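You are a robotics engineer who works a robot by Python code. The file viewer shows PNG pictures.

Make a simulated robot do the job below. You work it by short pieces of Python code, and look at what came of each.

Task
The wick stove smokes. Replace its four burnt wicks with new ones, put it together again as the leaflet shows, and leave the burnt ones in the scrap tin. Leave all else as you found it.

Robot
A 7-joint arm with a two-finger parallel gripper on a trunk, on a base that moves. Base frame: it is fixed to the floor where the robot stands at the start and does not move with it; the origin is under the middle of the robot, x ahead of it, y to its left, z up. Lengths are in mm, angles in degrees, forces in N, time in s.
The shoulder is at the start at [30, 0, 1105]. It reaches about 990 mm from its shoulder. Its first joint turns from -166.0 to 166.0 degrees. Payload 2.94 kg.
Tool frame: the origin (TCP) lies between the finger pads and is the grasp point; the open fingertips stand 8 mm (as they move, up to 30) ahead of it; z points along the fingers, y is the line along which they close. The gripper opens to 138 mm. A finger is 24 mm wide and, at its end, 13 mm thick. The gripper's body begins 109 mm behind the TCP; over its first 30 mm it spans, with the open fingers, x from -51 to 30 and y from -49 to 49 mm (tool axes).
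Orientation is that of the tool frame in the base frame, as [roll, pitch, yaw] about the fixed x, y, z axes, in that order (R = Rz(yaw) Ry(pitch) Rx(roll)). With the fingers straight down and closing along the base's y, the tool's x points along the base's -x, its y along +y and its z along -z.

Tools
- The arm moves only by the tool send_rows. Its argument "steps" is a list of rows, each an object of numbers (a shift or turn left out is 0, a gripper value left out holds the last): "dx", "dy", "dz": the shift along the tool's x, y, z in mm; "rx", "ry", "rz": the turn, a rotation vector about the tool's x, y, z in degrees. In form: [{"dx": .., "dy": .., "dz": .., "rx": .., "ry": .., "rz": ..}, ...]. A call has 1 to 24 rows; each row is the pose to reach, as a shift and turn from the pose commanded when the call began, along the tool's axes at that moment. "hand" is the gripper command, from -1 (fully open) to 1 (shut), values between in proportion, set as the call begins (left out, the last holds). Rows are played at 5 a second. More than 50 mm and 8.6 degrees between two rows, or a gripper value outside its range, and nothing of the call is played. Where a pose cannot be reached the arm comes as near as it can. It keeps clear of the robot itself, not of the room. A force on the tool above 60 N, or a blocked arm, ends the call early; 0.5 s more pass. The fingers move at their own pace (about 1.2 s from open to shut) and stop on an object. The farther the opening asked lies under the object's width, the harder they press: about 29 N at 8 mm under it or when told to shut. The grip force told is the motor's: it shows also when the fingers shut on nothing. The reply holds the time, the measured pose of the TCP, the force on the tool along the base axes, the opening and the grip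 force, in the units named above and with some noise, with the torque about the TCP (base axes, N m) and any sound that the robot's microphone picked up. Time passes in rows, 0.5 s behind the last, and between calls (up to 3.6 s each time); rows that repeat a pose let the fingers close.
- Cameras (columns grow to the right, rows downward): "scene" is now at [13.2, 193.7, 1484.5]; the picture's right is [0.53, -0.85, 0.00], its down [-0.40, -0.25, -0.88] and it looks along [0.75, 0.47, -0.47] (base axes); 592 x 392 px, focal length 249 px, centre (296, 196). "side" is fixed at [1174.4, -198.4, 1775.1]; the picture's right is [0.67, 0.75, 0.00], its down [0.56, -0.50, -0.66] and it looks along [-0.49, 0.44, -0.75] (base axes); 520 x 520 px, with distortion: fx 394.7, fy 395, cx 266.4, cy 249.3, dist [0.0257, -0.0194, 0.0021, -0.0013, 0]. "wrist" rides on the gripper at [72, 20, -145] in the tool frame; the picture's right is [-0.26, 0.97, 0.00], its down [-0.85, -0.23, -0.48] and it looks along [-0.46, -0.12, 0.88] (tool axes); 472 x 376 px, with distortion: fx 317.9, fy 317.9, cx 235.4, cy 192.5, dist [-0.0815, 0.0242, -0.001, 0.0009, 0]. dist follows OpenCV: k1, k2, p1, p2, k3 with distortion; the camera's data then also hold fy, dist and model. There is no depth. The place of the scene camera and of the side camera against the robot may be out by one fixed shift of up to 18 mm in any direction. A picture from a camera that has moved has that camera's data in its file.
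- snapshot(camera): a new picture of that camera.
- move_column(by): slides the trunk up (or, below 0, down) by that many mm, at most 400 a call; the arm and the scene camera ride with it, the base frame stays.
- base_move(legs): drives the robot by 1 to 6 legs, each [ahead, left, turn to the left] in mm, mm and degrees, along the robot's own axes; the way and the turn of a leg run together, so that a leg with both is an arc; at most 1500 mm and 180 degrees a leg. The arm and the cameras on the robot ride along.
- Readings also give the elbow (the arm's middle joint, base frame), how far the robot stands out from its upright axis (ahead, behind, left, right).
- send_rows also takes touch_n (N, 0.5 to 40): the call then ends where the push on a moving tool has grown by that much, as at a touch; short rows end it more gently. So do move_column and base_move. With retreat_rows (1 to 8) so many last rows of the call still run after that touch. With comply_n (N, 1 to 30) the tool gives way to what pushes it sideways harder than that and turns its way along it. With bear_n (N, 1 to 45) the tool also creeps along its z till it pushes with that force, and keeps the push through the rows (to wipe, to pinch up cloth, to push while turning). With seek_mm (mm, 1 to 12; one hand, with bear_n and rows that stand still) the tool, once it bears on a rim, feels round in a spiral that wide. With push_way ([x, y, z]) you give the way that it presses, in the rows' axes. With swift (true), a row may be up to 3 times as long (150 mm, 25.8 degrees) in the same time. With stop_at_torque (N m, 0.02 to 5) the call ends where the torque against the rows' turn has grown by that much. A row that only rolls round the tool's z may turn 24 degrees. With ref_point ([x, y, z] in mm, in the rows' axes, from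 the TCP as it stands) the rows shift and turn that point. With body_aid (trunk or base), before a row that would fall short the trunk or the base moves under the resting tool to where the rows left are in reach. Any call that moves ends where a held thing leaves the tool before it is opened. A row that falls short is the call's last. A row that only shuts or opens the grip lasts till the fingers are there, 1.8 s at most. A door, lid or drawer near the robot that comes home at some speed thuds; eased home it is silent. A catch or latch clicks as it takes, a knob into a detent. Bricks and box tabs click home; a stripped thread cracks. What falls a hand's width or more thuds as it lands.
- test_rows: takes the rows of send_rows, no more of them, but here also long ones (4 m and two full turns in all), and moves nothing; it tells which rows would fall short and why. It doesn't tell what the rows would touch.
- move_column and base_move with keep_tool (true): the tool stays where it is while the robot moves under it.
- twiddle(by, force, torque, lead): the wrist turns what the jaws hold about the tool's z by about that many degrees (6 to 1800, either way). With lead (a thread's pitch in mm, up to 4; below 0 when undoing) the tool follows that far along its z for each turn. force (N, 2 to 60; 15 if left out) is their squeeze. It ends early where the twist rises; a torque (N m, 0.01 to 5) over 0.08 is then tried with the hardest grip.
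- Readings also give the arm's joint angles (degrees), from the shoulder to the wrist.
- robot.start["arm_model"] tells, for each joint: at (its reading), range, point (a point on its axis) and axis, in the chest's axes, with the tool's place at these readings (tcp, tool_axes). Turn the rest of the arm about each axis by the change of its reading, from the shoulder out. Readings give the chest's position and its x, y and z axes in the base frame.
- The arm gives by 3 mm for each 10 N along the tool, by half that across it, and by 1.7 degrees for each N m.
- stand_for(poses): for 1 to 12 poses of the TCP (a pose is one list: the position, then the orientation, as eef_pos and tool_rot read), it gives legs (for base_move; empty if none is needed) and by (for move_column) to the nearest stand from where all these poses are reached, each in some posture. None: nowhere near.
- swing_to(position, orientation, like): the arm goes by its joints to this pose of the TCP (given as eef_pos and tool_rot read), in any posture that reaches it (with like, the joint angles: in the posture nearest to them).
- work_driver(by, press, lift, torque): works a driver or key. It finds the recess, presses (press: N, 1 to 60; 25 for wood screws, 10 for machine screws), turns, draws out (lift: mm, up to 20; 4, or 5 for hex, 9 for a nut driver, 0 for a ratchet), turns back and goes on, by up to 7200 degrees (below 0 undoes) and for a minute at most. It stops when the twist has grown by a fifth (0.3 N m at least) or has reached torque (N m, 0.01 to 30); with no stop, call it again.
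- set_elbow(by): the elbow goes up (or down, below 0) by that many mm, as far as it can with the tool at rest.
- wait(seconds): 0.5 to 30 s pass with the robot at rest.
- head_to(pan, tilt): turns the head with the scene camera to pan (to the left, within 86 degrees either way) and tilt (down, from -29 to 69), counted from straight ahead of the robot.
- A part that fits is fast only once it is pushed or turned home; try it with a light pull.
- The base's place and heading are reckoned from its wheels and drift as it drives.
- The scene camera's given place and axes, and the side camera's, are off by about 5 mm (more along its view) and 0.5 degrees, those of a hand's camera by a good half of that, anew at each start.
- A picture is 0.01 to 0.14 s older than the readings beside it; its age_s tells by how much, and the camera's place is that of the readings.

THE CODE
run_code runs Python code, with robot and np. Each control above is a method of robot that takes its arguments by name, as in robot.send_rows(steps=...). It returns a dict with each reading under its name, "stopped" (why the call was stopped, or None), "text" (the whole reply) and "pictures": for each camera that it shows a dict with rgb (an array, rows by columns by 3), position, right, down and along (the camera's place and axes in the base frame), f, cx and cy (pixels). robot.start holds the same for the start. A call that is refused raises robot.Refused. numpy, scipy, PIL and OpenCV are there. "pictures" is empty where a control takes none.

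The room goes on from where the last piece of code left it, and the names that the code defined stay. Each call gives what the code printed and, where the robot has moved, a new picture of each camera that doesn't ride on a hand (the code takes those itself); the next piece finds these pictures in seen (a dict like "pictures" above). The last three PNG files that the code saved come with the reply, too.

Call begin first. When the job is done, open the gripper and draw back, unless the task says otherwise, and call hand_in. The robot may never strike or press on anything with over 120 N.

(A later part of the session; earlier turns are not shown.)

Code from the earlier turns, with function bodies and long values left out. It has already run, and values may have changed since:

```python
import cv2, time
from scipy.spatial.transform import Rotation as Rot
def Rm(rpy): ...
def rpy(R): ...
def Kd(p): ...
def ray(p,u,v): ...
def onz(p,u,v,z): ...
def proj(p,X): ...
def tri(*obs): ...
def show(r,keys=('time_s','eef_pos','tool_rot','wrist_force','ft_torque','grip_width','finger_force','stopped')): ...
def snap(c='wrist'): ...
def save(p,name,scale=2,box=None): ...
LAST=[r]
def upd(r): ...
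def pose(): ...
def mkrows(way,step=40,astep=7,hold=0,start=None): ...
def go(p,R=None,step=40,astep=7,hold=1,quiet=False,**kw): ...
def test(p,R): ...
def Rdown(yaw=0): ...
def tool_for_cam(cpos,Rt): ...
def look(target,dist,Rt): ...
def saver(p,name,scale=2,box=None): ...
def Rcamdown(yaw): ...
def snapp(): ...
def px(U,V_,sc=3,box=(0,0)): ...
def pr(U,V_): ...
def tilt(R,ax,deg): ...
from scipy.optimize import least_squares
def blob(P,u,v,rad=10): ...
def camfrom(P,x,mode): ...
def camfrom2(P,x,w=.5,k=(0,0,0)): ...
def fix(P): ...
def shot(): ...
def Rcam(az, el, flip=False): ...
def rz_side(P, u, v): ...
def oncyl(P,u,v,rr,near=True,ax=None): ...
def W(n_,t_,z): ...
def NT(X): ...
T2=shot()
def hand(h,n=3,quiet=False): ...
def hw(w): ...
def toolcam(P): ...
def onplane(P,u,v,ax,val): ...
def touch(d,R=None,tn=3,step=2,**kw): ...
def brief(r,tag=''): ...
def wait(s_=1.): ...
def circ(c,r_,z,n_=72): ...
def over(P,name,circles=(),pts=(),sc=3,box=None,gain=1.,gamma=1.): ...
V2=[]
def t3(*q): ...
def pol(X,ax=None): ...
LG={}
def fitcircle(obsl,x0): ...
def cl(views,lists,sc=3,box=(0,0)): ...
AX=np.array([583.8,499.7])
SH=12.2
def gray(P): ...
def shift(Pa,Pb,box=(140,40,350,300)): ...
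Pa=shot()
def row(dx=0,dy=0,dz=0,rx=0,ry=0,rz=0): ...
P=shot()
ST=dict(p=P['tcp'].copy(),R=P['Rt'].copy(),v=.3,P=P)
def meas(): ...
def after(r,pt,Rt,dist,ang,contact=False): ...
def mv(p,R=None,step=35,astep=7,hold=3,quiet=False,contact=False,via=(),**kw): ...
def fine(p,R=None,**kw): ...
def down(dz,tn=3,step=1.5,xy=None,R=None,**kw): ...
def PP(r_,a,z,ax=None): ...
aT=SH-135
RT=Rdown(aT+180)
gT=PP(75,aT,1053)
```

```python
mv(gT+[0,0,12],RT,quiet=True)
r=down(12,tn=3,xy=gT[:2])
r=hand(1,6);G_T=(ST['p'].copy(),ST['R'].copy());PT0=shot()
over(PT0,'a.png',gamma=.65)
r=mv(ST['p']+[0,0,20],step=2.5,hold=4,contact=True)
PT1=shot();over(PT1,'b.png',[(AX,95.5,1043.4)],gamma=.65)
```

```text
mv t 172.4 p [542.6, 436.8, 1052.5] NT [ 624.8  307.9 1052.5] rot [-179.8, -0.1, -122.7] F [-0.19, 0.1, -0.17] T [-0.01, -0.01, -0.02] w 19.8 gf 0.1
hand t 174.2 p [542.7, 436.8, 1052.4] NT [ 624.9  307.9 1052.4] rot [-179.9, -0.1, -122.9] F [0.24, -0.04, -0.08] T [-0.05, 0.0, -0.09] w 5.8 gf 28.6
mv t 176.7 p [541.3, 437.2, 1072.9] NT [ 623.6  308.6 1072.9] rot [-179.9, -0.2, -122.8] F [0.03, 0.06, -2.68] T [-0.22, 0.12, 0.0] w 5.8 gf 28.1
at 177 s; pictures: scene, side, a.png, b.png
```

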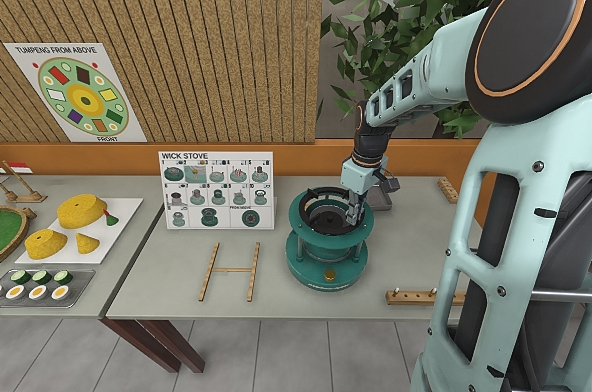

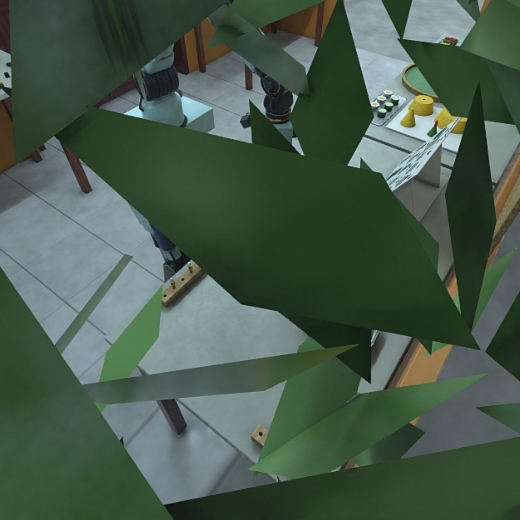

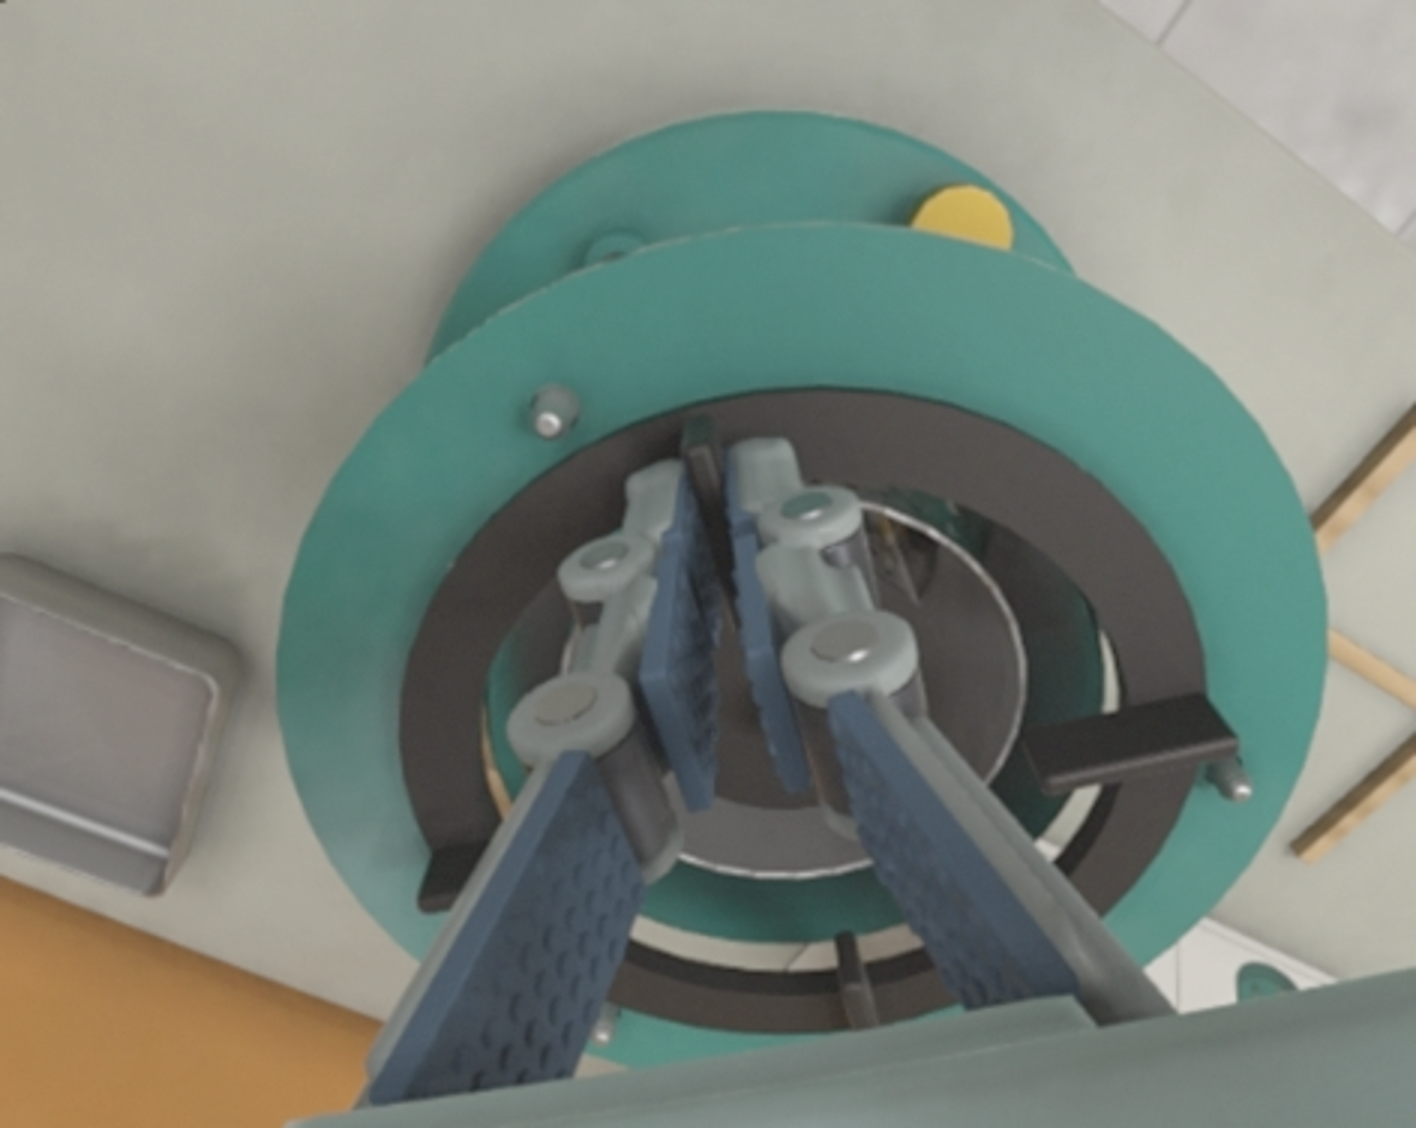

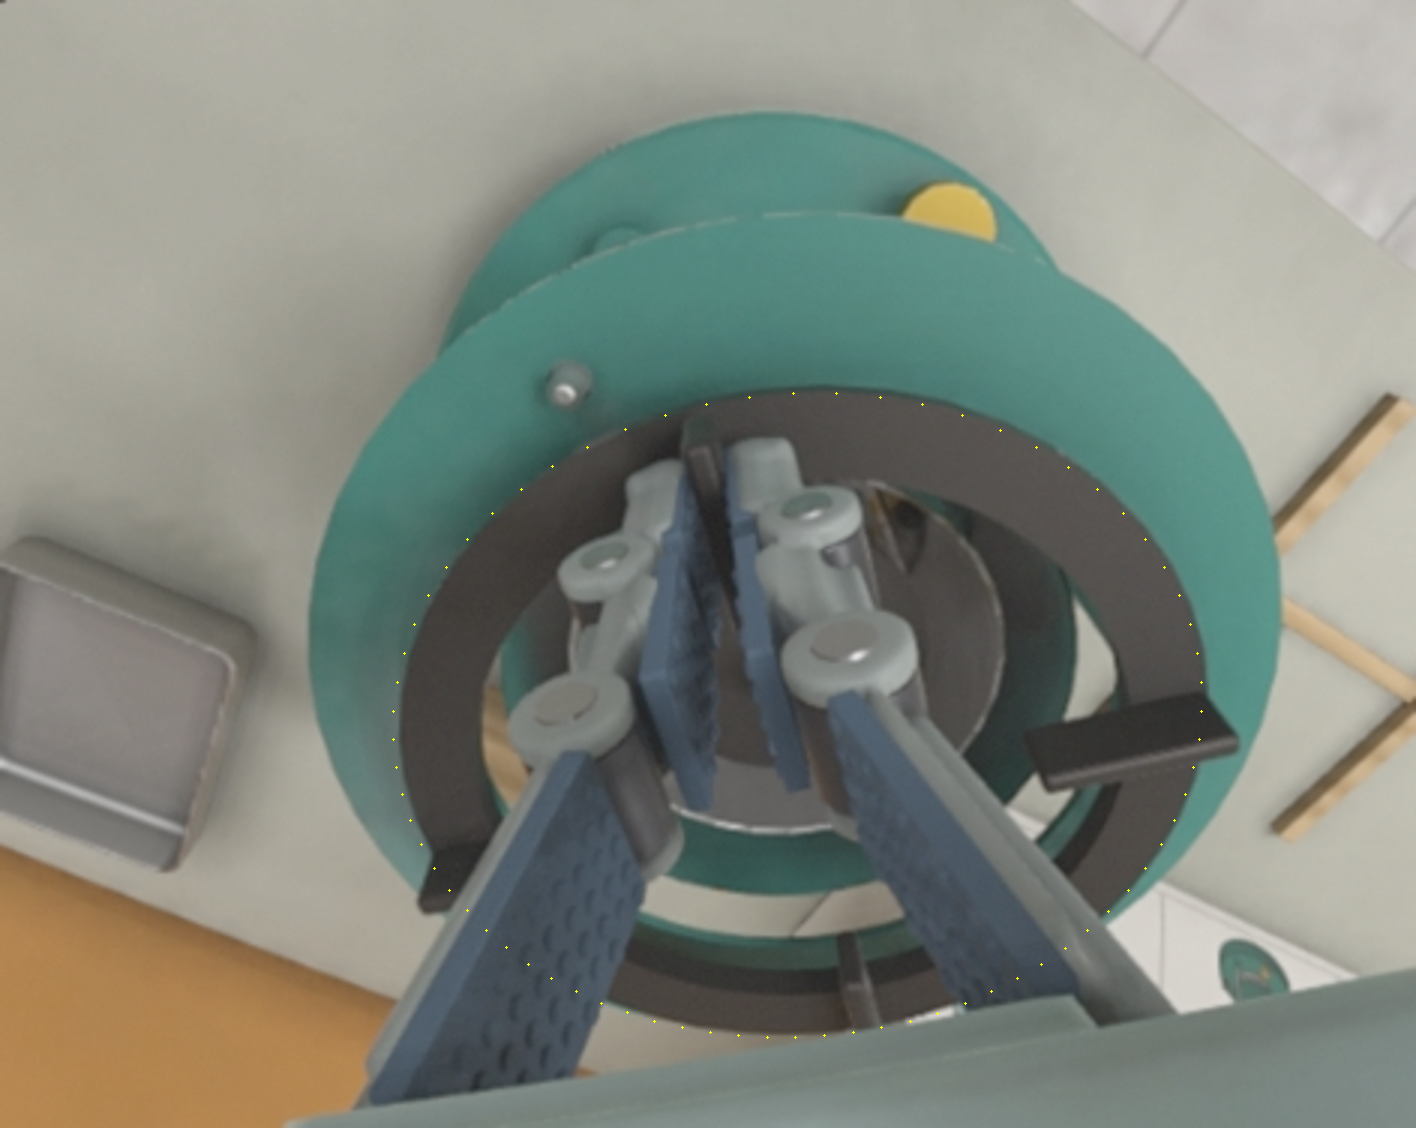

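```python
cT=W(765,85,0)[:2]
pT=PP(75,aT,0,cT)
mv(gT+[0,0,55],RT,step=15,quiet=True)
mv(pT+[0,0,1108],RT,step=25)
mv(pT+[0,0,858],RT,step=25)
over(shot(),'a.png',gamma=.8,sc=2)
r=down(30,tn=2.5,xy=pT[:2])
```

```text
mv t 181.1 p [688.4, 187.9, 1107.8] NT [ 712.8   33.2 1107.8] rot [179.9, -0.1, -122.8] F [-0.08, -0.36, -2.51] T [-0.19, 0.11, 0.02] w 5.8 gf 28.6
mv t 183.8 p [685.2, 187.4, 859.0] NT [709.6  33.4 859. ] rot [179.9, 0.0, -122.8] F [0.1, -0.02, -3.42] T [-0.16, 0.12, -0.02] w 5.8 gf 28.5
mv t 187.4 p [687.4, 185.3, 839.6] NT [711.3  30.9 839.6] rot [179.9, 0.0, -122.8] F [0.7, 0.1, -2.5] T [-0.14, 0.04, 0.04] w 5.8 gf 28.7
   > stopped in row 16: the force on the tool changed by as much as was asked; the commanded pose now lies on the row's line, as far along as the tool got
at 187 s; pictures: scene, side, a.png
```

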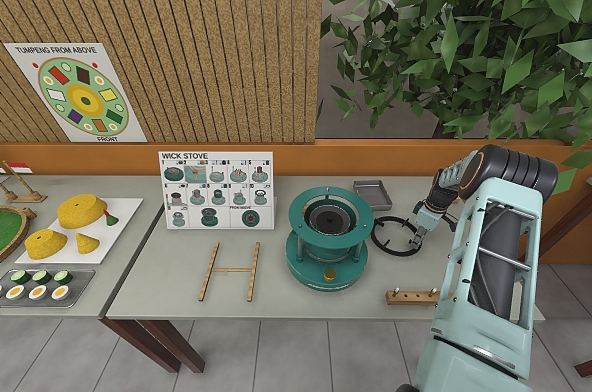

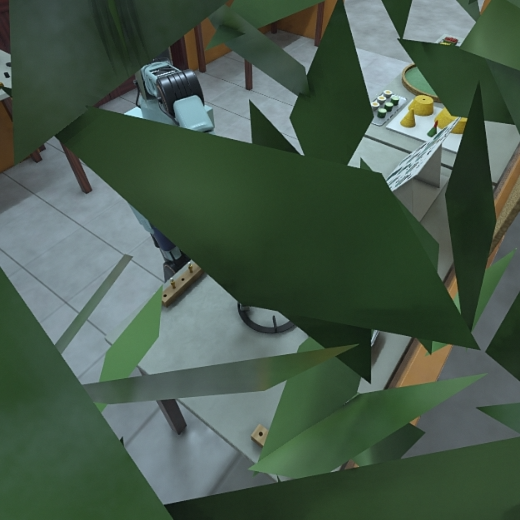

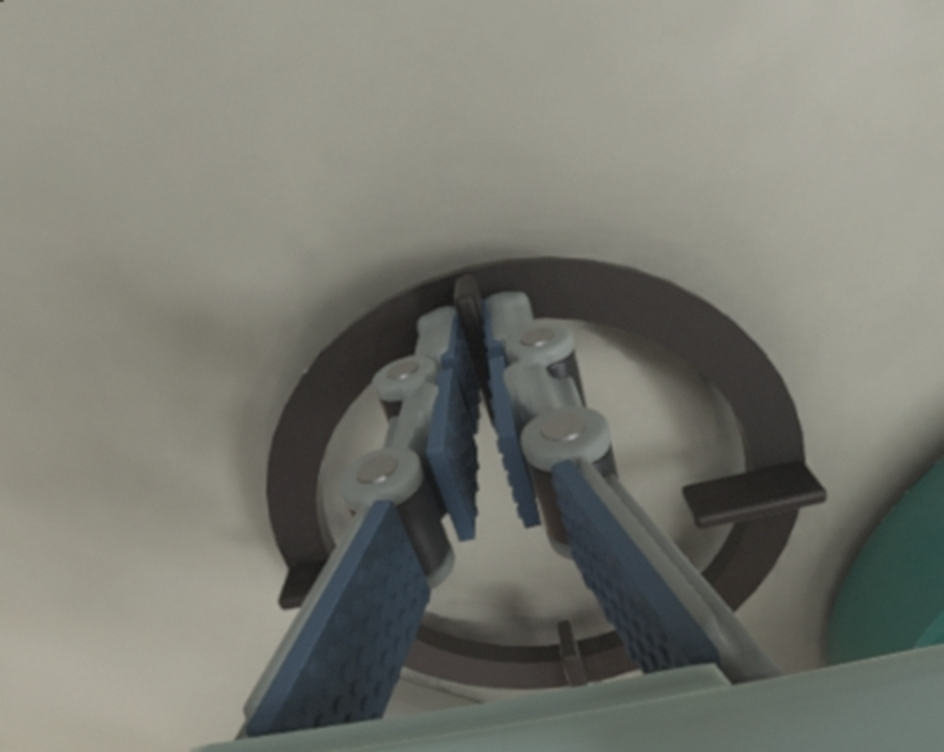

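```python
wait(.8)
PK={}
PK['trivet']=(ST['p'].copy(),ST['R'].copy(),shot())
hand(hw(18),5)
mv(ST['p']+[0,0,40],step=8)
over(shot(),'a.png',[(cT,95.5,810)],gamma=.8,sc=2)
mv(ST['p']*[1,1,0]+[0,0,1120],quiet=True)
aR=SH+180;RR=Rdown(SH+90)   # closes along the radius; camera on the robot's right
print(RR[:,1],RR[:,0])
hand(hw(62),4)
r=fine(PP(103,aR,1100),RR);print(r['joint angles'])
PR0=shot();over(PR0,'b.png',[(AX,124.75,1020),(AX,82,1020)],gamma=.65)
```

```text
wait t 188.2 p [687.5, 185.3, 839.6] NT [711.4  30.9 839.6] rot [179.9, 0.0, -122.8] F [-0.23, -0.23, -2.43] T [-0.13, 0.06, 0.03] w 5.8 gf 27.9
hand t 189.6 p [687.0, 185.9, 839.0] NT [711.   31.6 839. ] rot [179.9, 0.0, -122.8] F [0.0, -0.11, -0.51] T [0.01, 0.0, -0.02] w 17.9 gf 0.2
mv t 191.3 p [687.7, 186.2, 878.8] NT [711.8  31.7 878.8] rot [179.9, 0.0, -122.8] F [0.08, 0.52, 0.03] T [-0.05, 0.03, -0.01] w 17.9 gf 0.0
[-0.98 -0.21  0.  ] [ 0.21 -0.98  0.  ]
hand t 194.8 p [687.4, 184.8, 1122.4] NT [ 711.2   30.4 1122.4] rot [179.9, 0.0, -122.8] F [0.18, 0.03, 0.12] T [0.03, 0.02, 0.01] w 62.1 gf 0.1
fine t 198.6 p [483.8, 478.2, 1100.3] NT [ 576.5  361.1 1100.3] rot [179.9, -0.2, -77.8] F [0.0, 0.26, 0.04] T [0.0, -0.02, -0.01] w 62.1 gf 0.1
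     est [ 483.43  477.76 1100.15] blend [ 483.76  477.58 1100.31]
[15.7, 13.9, 23.5, 113.0, -6.8, 54.5, -78.6]
at 199 s; pictures: scene, side, a.png, b.png
```

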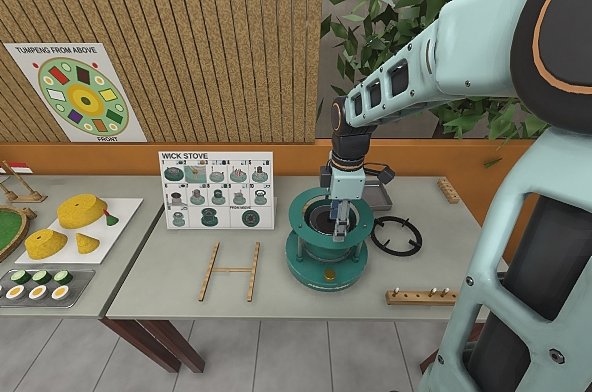

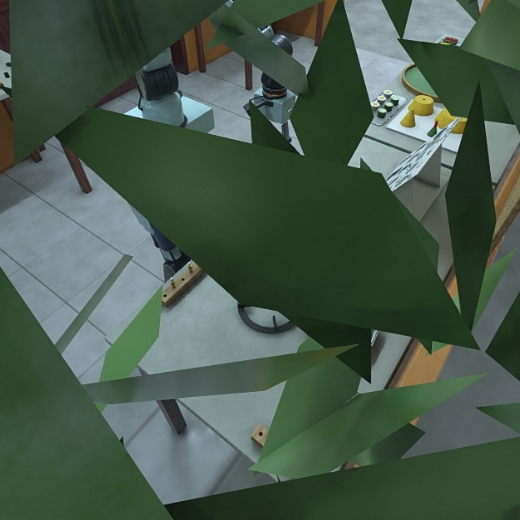

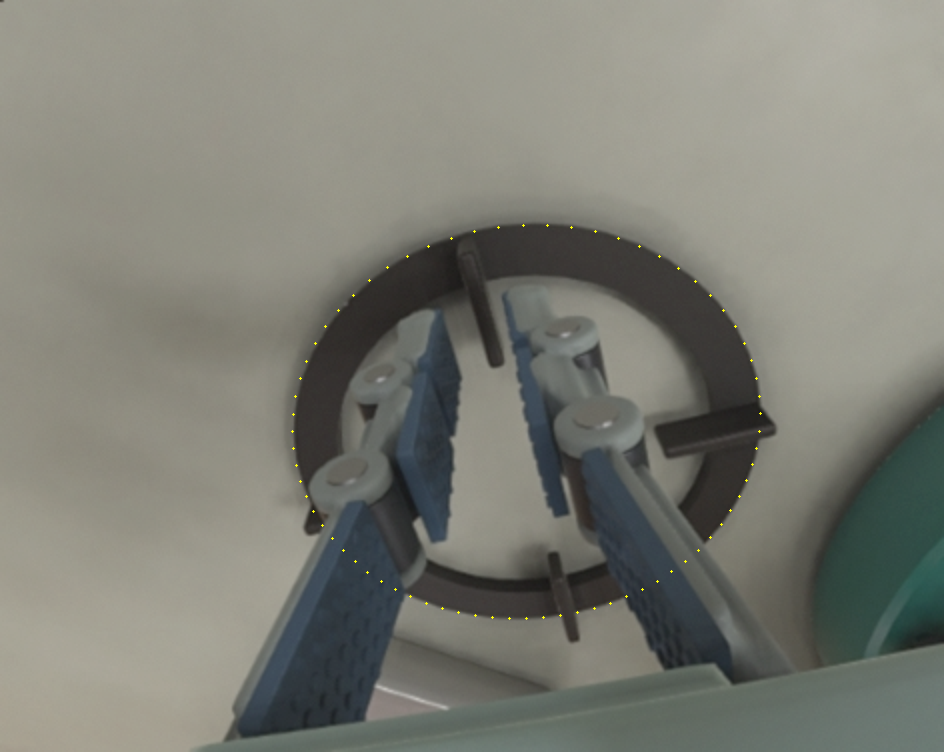

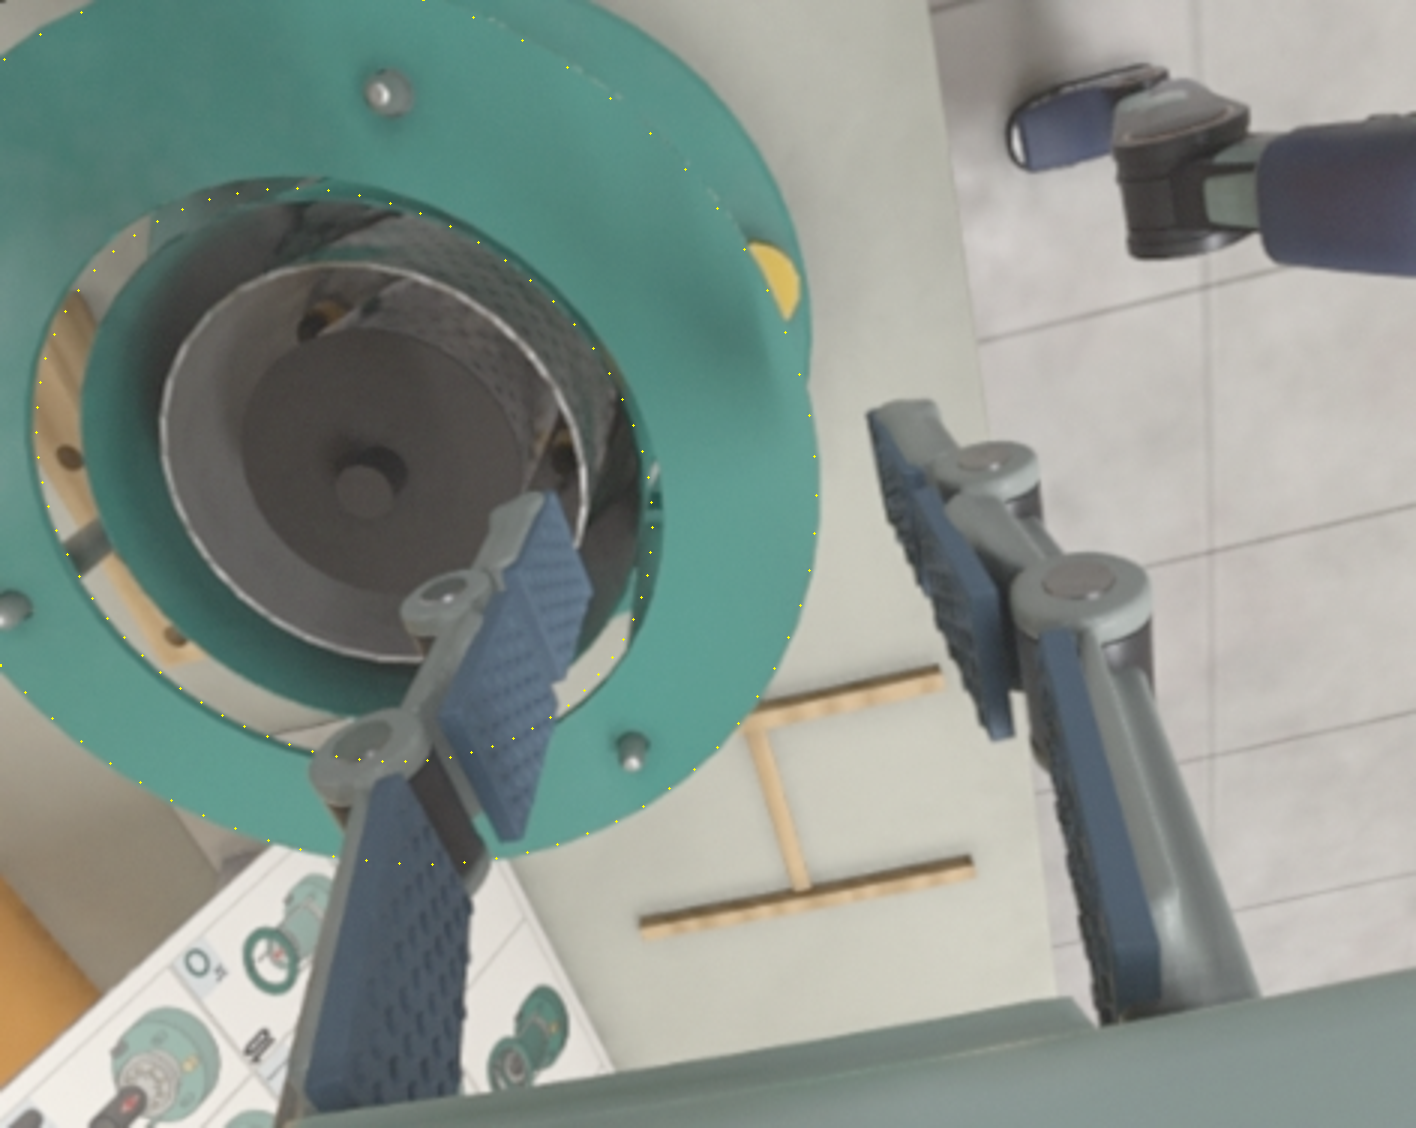

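```python
Hh={}
for k,a,b in [('a',(625,366),(643,932)),('c',(595,833),(972,869)),('d',(996,836),(940,680))]:
    X,e=tri((T2,*pr(*a)),(PR0,*px(*b)));Hh[k]=X;print(k,NT(X),e)
for q in [(28,420),(662,500),(300,176),(560,720),(150,685)]: print(pol(onz(PR0,*px(*q),1020)))
hand(hw(54),4)
gR=PP(104,aR,1038.5)
fine(gR+[0,0,22],RR)
r=down(22,tn=3,xy=gR[:2])
over(shot(),'a.png',[(AX,124.75,1020),(AX,84,1020)],gamma=.65)
```

```text
a [733.32 756.   808.41] [0.27 0.27]
c [515.58 758.41 806.41] [0. 0.]
d [513.9  608.61 806.71] [0.02 0.02]
[  84.23  -21.97 1020.  ]
[  84.78 -179.53 1020.  ]
[  84.7   -95.65 1020.  ]
[  84.28  126.09 1020.  ]
[  88.39   35.39 1020.  ]
hand t 199.8 p [483.8, 478.2, 1100.3] NT [ 576.5  361.1 1100.3] rot [179.9, -0.2, -77.8] F [-0.11, -0.09, 0.1] T [0.0, -0.04, 0.05] w 53.8 gf 0.0
fine t 200.9 p [481.4, 476.9, 1060.4] NT [ 573.8  360.4 1060.4] rot [179.9, -0.2, -77.8] F [-0.04, 0.29, -0.18] T [0.0, 0.06, 0.01] w 53.8 gf 0.2
     est [ 482.08  477.4  1060.4 ] blend [ 481.96  476.85 1060.22]
mv t 204.7 p [483.0, 477.9, 1040.1] NT [ 575.6  361.  1040.1] rot [179.9, -0.2, -77.8] F [0.08, 0.11, -0.35] T [0.01, -0.05, -0.01] w 53.8 gf 0.0
at 205 s; pictures: scene, side, a.png
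```

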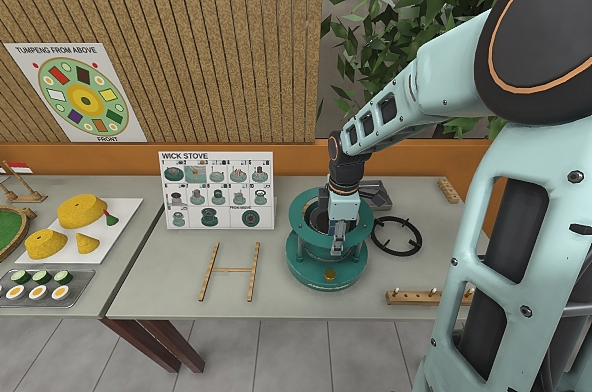

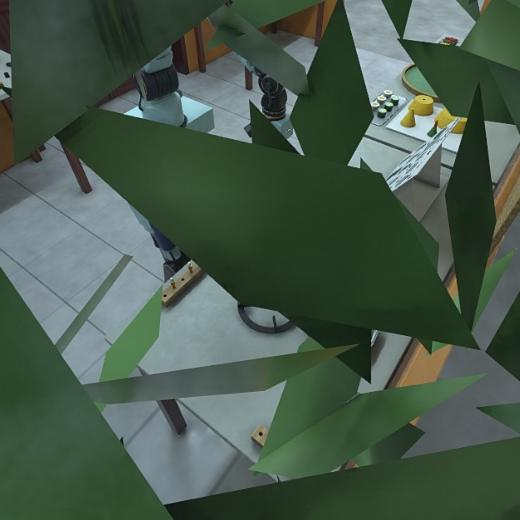

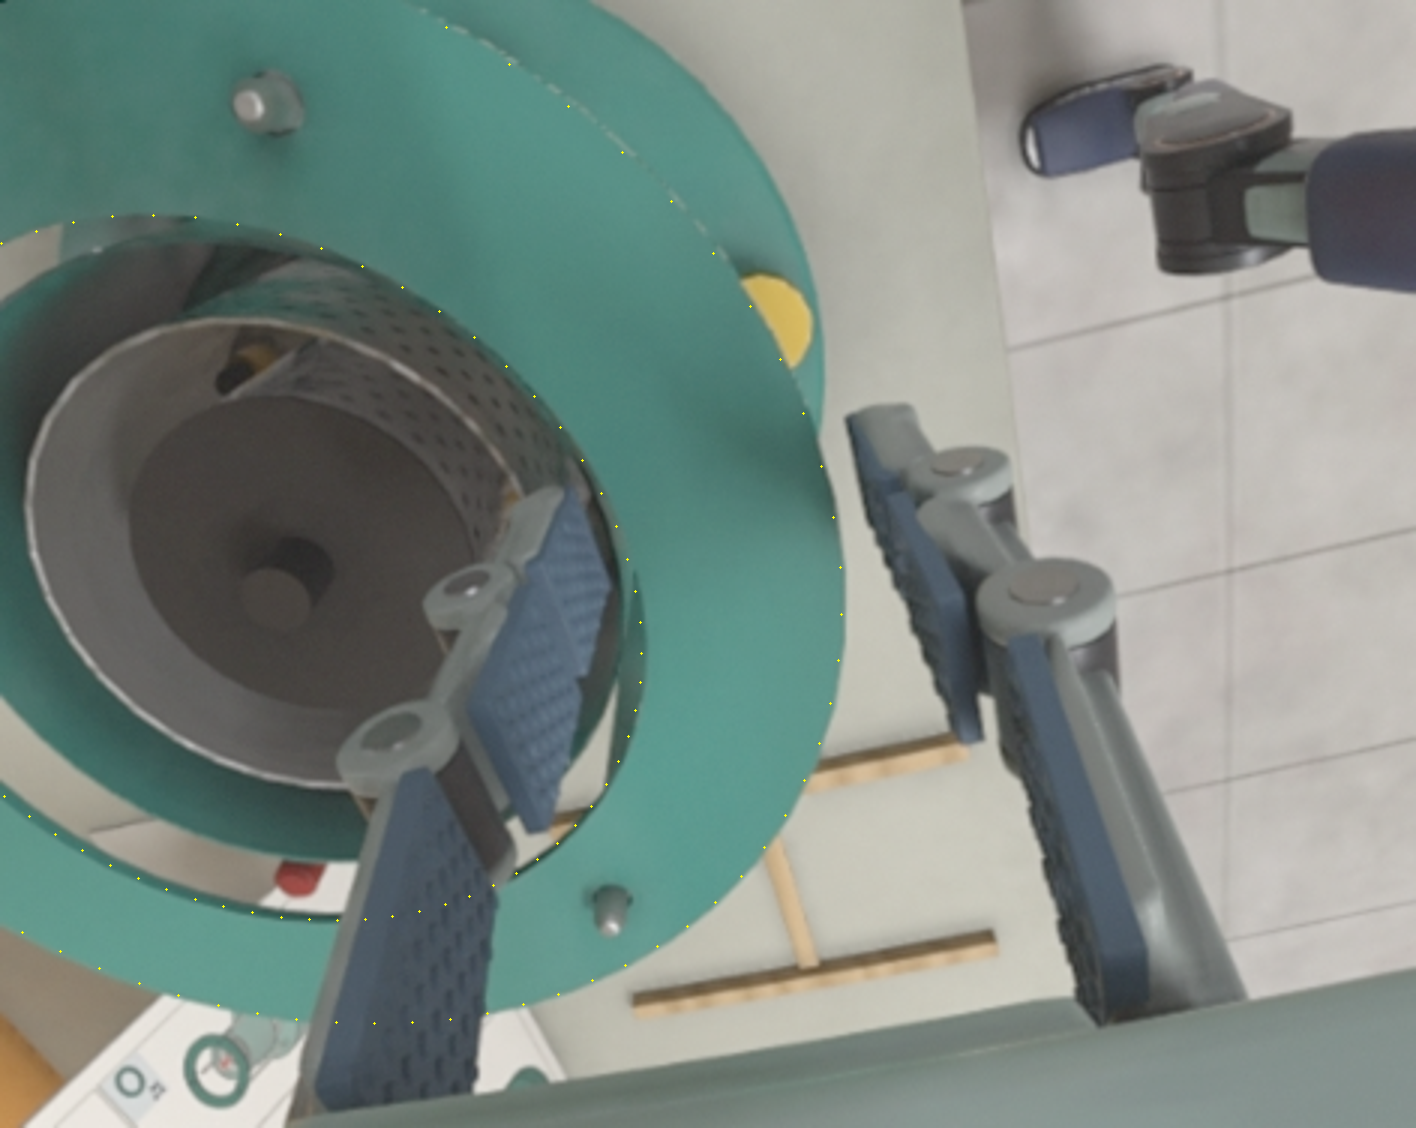

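```python
print(ST['p'])
r=hand(1,6);G_R=(ST['p'].copy(),ST['R'].copy());PR1=shot()
over(PR1,'a.png',gamma=.65)
r=mv(ST['p']+[0,0,6],step=1,hold=4,contact=True)
r=mv(ST['p']+[0,0,14],step=1.5,hold=4,contact=True,touch_n=6)
PR2=shot();over(PR2,'b.png',[(AX,124.75,1040),(AX,84,1040)],gamma=.65)
```

```text
[ 482.4   477.67 1038.7 ]
hand t 206.5 p [483.1, 478.0, 1040.1] NT [ 575.7  361.1 1040.1] rot [179.9, -0.2, -77.8] F [-0.05, -0.06, -0.06] T [-0.02, 0.02, 0.0] w 36.3 gf 28.2
mv t 208.6 p [481.4, 478.5, 1043.7] NT [ 574.2  362.  1043.7] rot [179.4, -0.1, -77.8] F [0.26, -0.24, -2.73] T [-0.06, 0.33, -0.03] w 36.3 gf 29.0
mv t 211.6 p [482.7, 478.4, 1059.7] NT [ 575.4  361.6 1059.7] rot [179.8, 0.0, -77.7] F [0.08, 0.24, -2.7] T [-0.04, 0.3, 0.01] w 36.3 gf 29.2
at 212 s; pictures: scene, side, a.png, b.png
```

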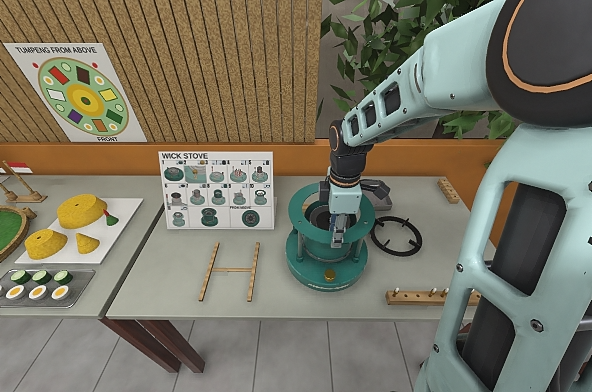

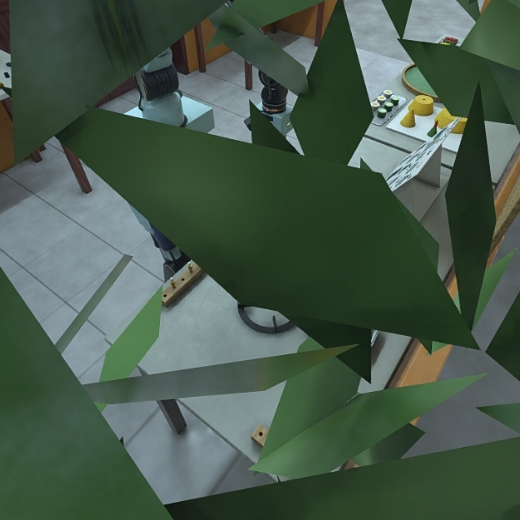

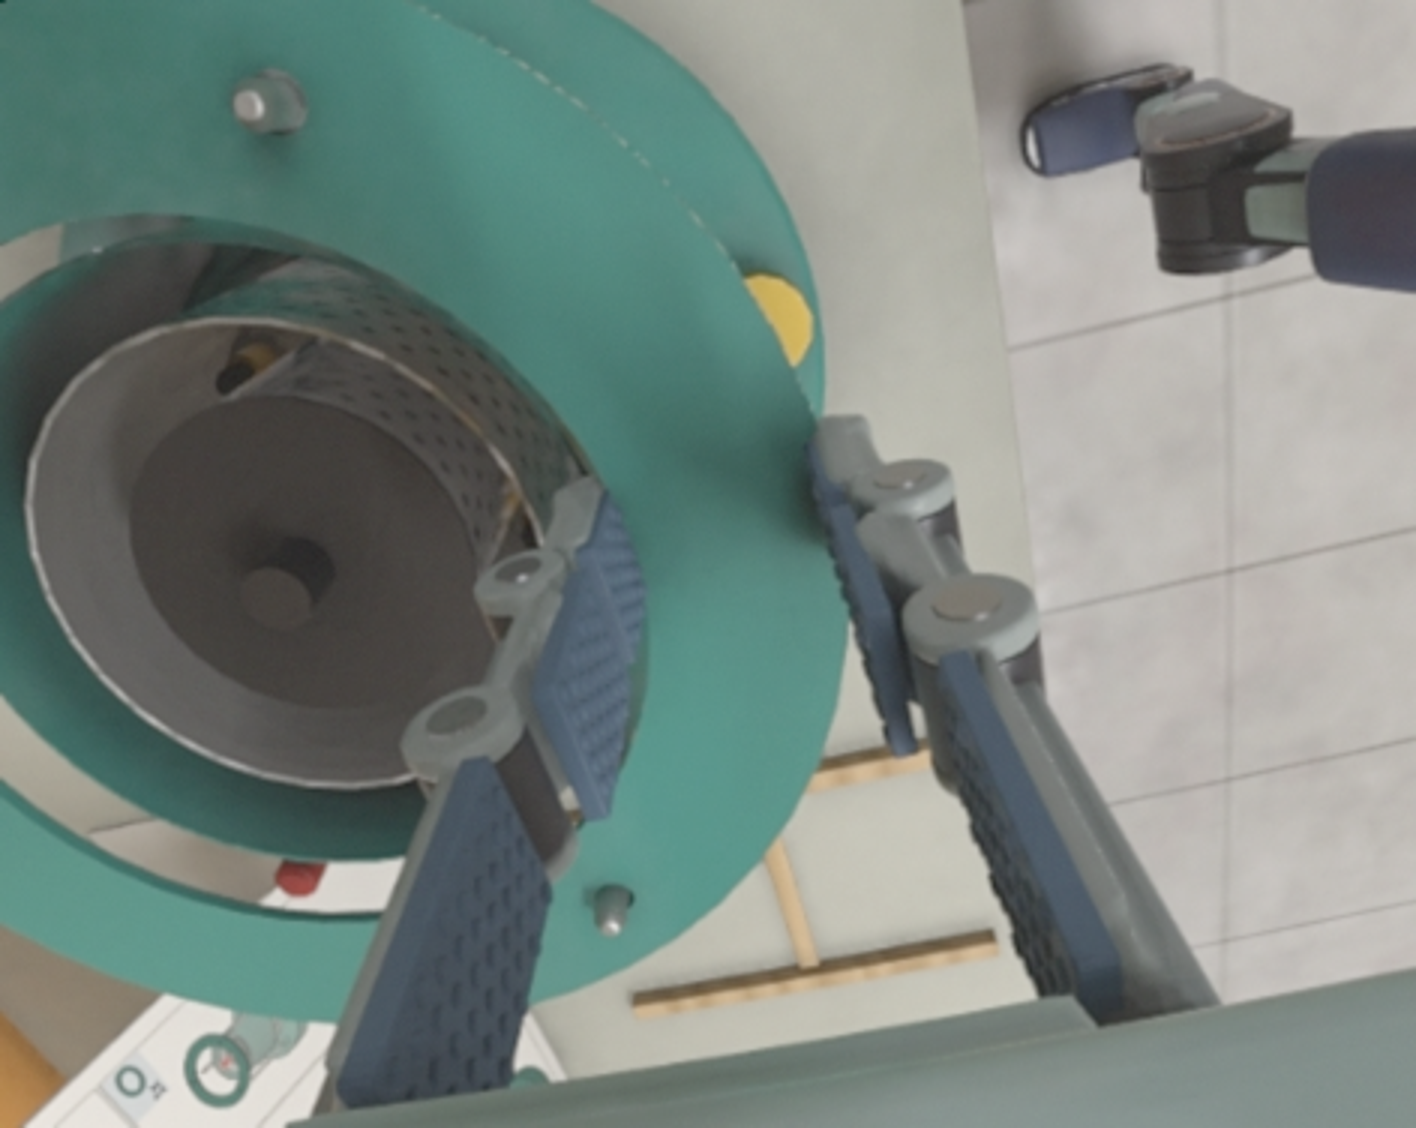

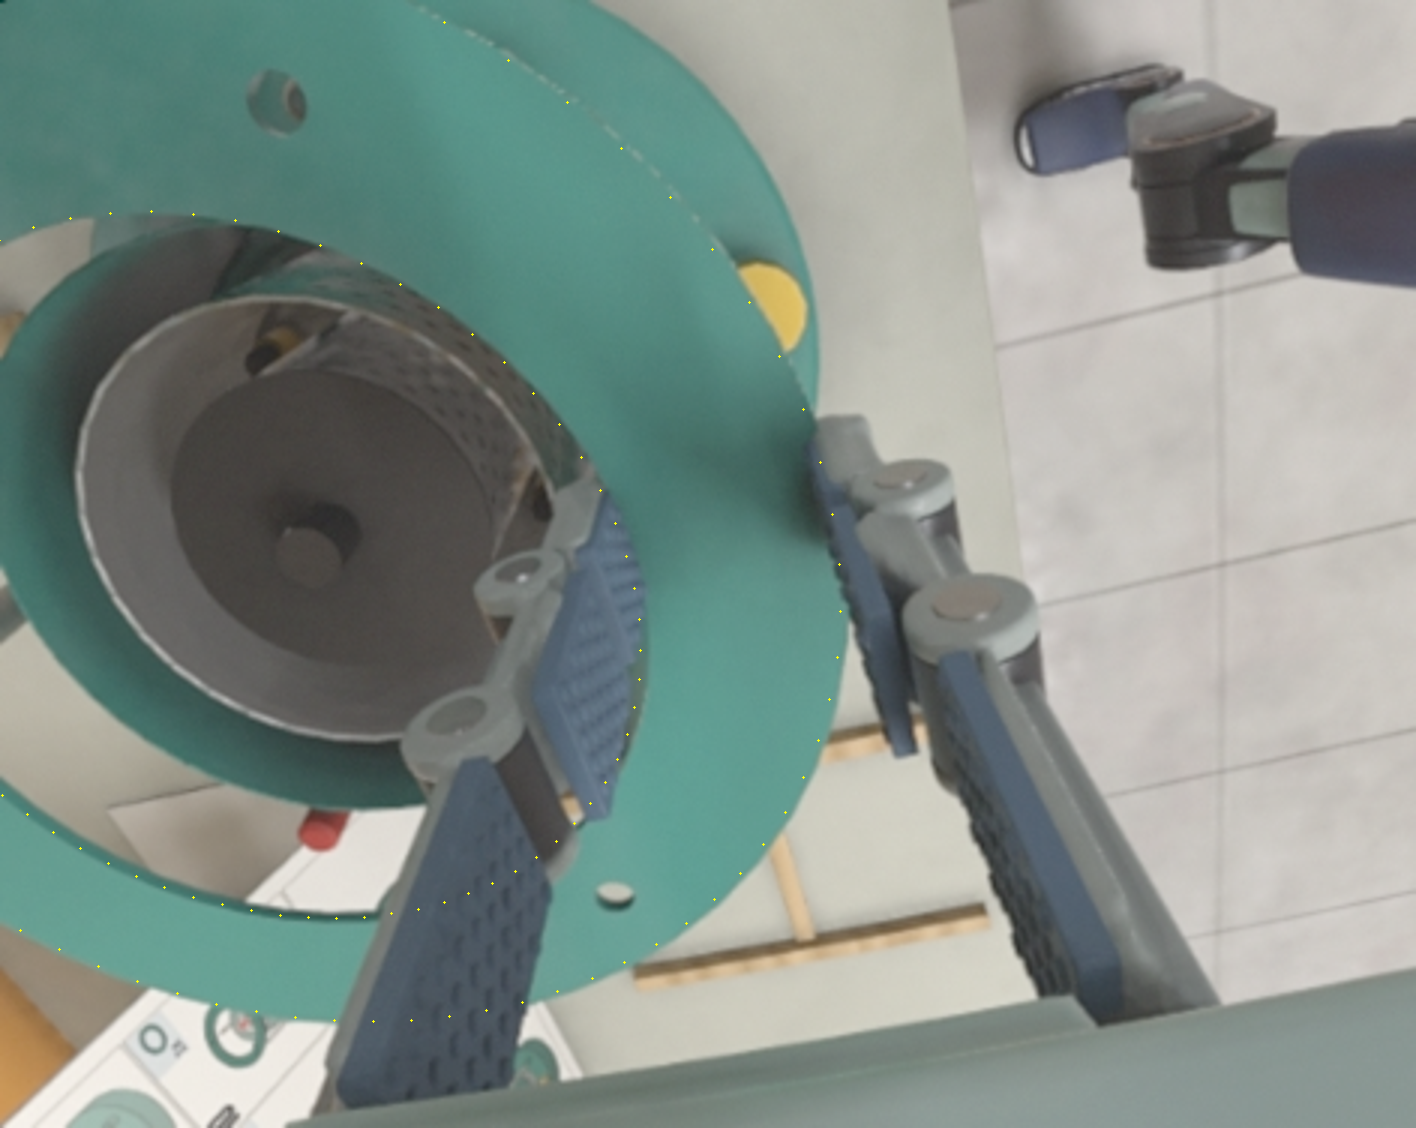

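```python
cR=W(624,683,0)[:2];pR=PP(104,aR,0,cR)
mv(gR*[1,1,0]+[0,0,1085],RR,step=10,quiet=True)
mv(pR+[0,0,1085],RR,step=22)
mv(pR+[0,0,850],RR,step=20)
over(shot(),'a.png',gamma=.8,sc=2)
r=down(24,tn=2.5,xy=pR[:2],step=1)
wait(.8)
over(shot(),'b.png',gamma=.8,sc=2)
```

```text
mv t 216.6 p [356.0, 782.0, 1084.2] NT [ 518.   685.5 1084.2] rot [-179.8, 0.2, -77.7] F [-0.18, 0.41, -2.97] T [-0.07, 0.29, -0.02] w 36.3 gf 28.7
mv t 219.7 p [358.0, 779.3, 852.9] NT [519.4 682.4 852.9] rot [-179.9, 0.1, -77.7] F [-0.31, 0.19, -3.48] T [-0.07, 0.29, -0.02] w 36.3 gf 28.9
mv t 223.3 p [357.1, 781.7, 837.1] NT [519.  685.  837.1] rot [-179.9, 0.1, -77.6] F [-0.2, 1.0, -1.5] T [-0.15, 0.28, 0.0] w 36.3 gf 28.8
   > stopped in row 16: the force on the tool changed by as much as was asked; the commanded pose now lies on the row's line, as far along as the tool got
wait t 224.2 p [357.8, 779.7, 836.5] NT [519.3 682.9 836.5] rot [-179.8, 0.1, -77.7] F [-0.3, 0.0, -2.13] T [-0.13, 0.1, -0.07] w 36.3 gf 28.6
at 224 s; pictures: scene, side, a.png, b.png
```

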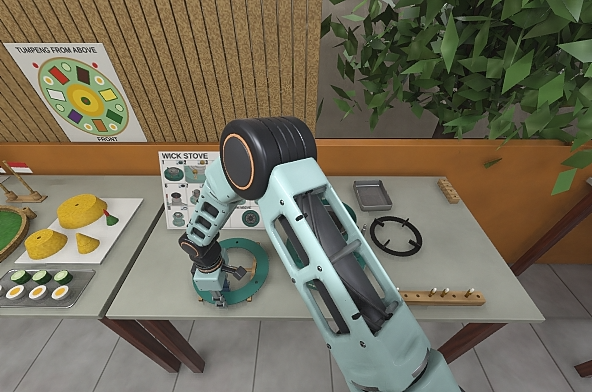

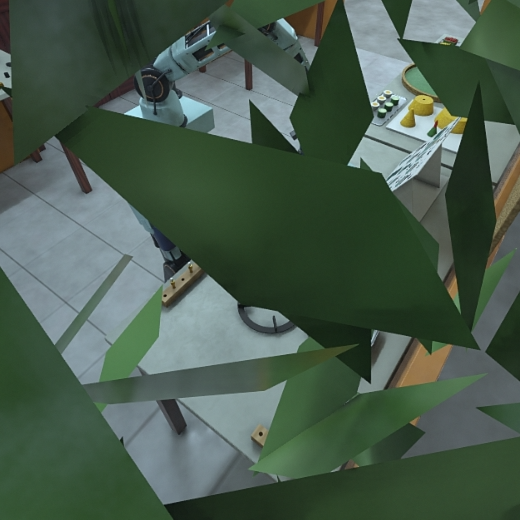

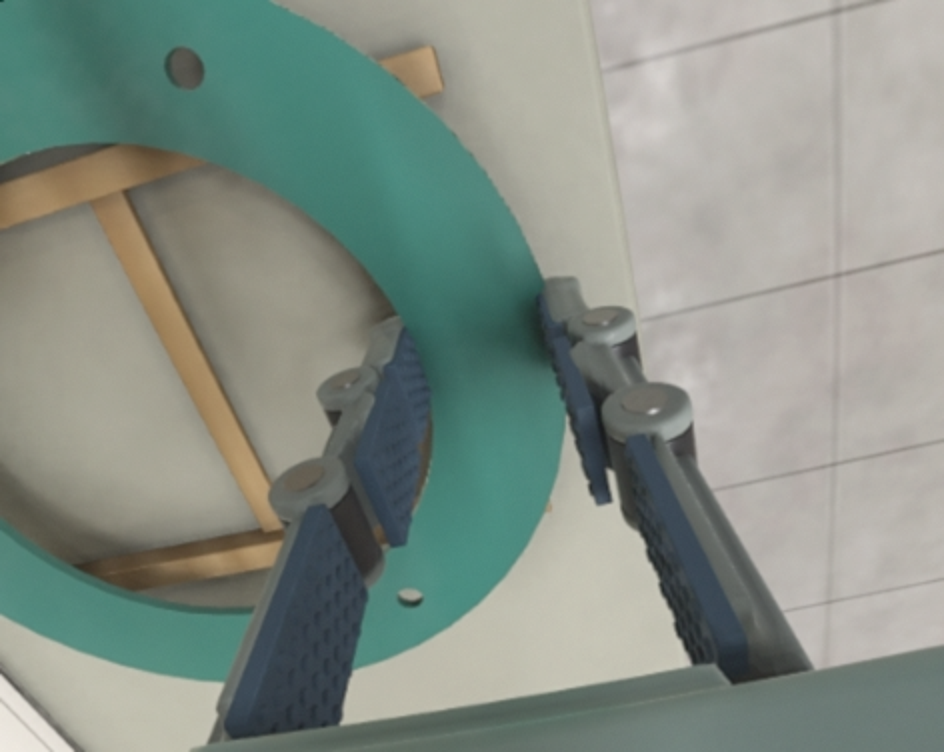

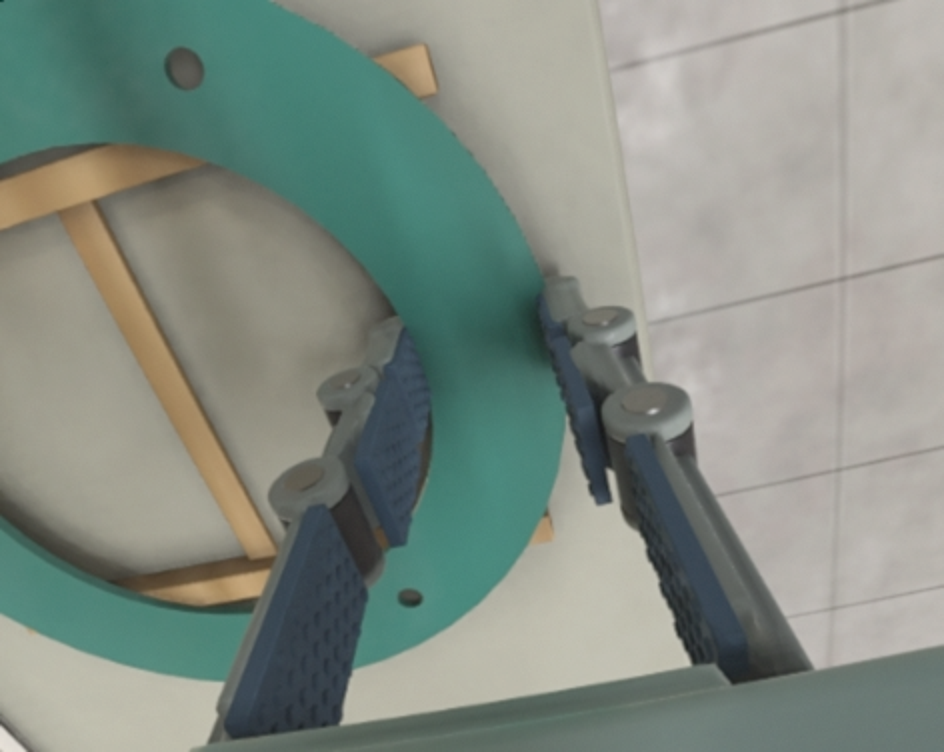

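```python
for i in range(4):
    r=mv(ST['p']+[0,0,-1],hold=4,contact=True)
    if r['mean force'][2]>-.6: break
PK['ring']=(ST['p'].copy(),ST['R'].copy(),shot())
hand(hw(54),5)
PK['ring_open']=shot();over(PK['ring_open'],'a.png',gamma=.8,sc=2)
mv(ST['p']+[0,0,50],step=8)
over(shot(),'b.png',[(cR,124.75,814),(cR,84.3,814)],gamma=.8,sc=2)
```

```text
mv t 225.2 p [358.0, 780.2, 836.3] NT [519.6 683.3 836.3] rot [-179.9, 0.2, -77.5] F [-0.21, 0.31, -0.23] T [-0.07, 0.26, -0.02] w 36.3 gf 29.1
hand t 226.6 p [358.7, 780.2, 835.2] NT [520.3 683.2 835.2] rot [-179.9, 0.1, -77.7] F [0.08, 0.06, 0.26] T [0.01, 0.01, -0.01] w 54.0 gf 0.1
mv t 228.7 p [357.8, 780.0, 884.6] NT [519.3 683.2 884.6] rot [-179.9, 0.1, -77.7] F [0.16, 0.04, 0.24] T [0.01, -0.06, 0.0] w 54.0 gf 0.1
at 229 s; pictures: scene, side, a.png, b.png
```

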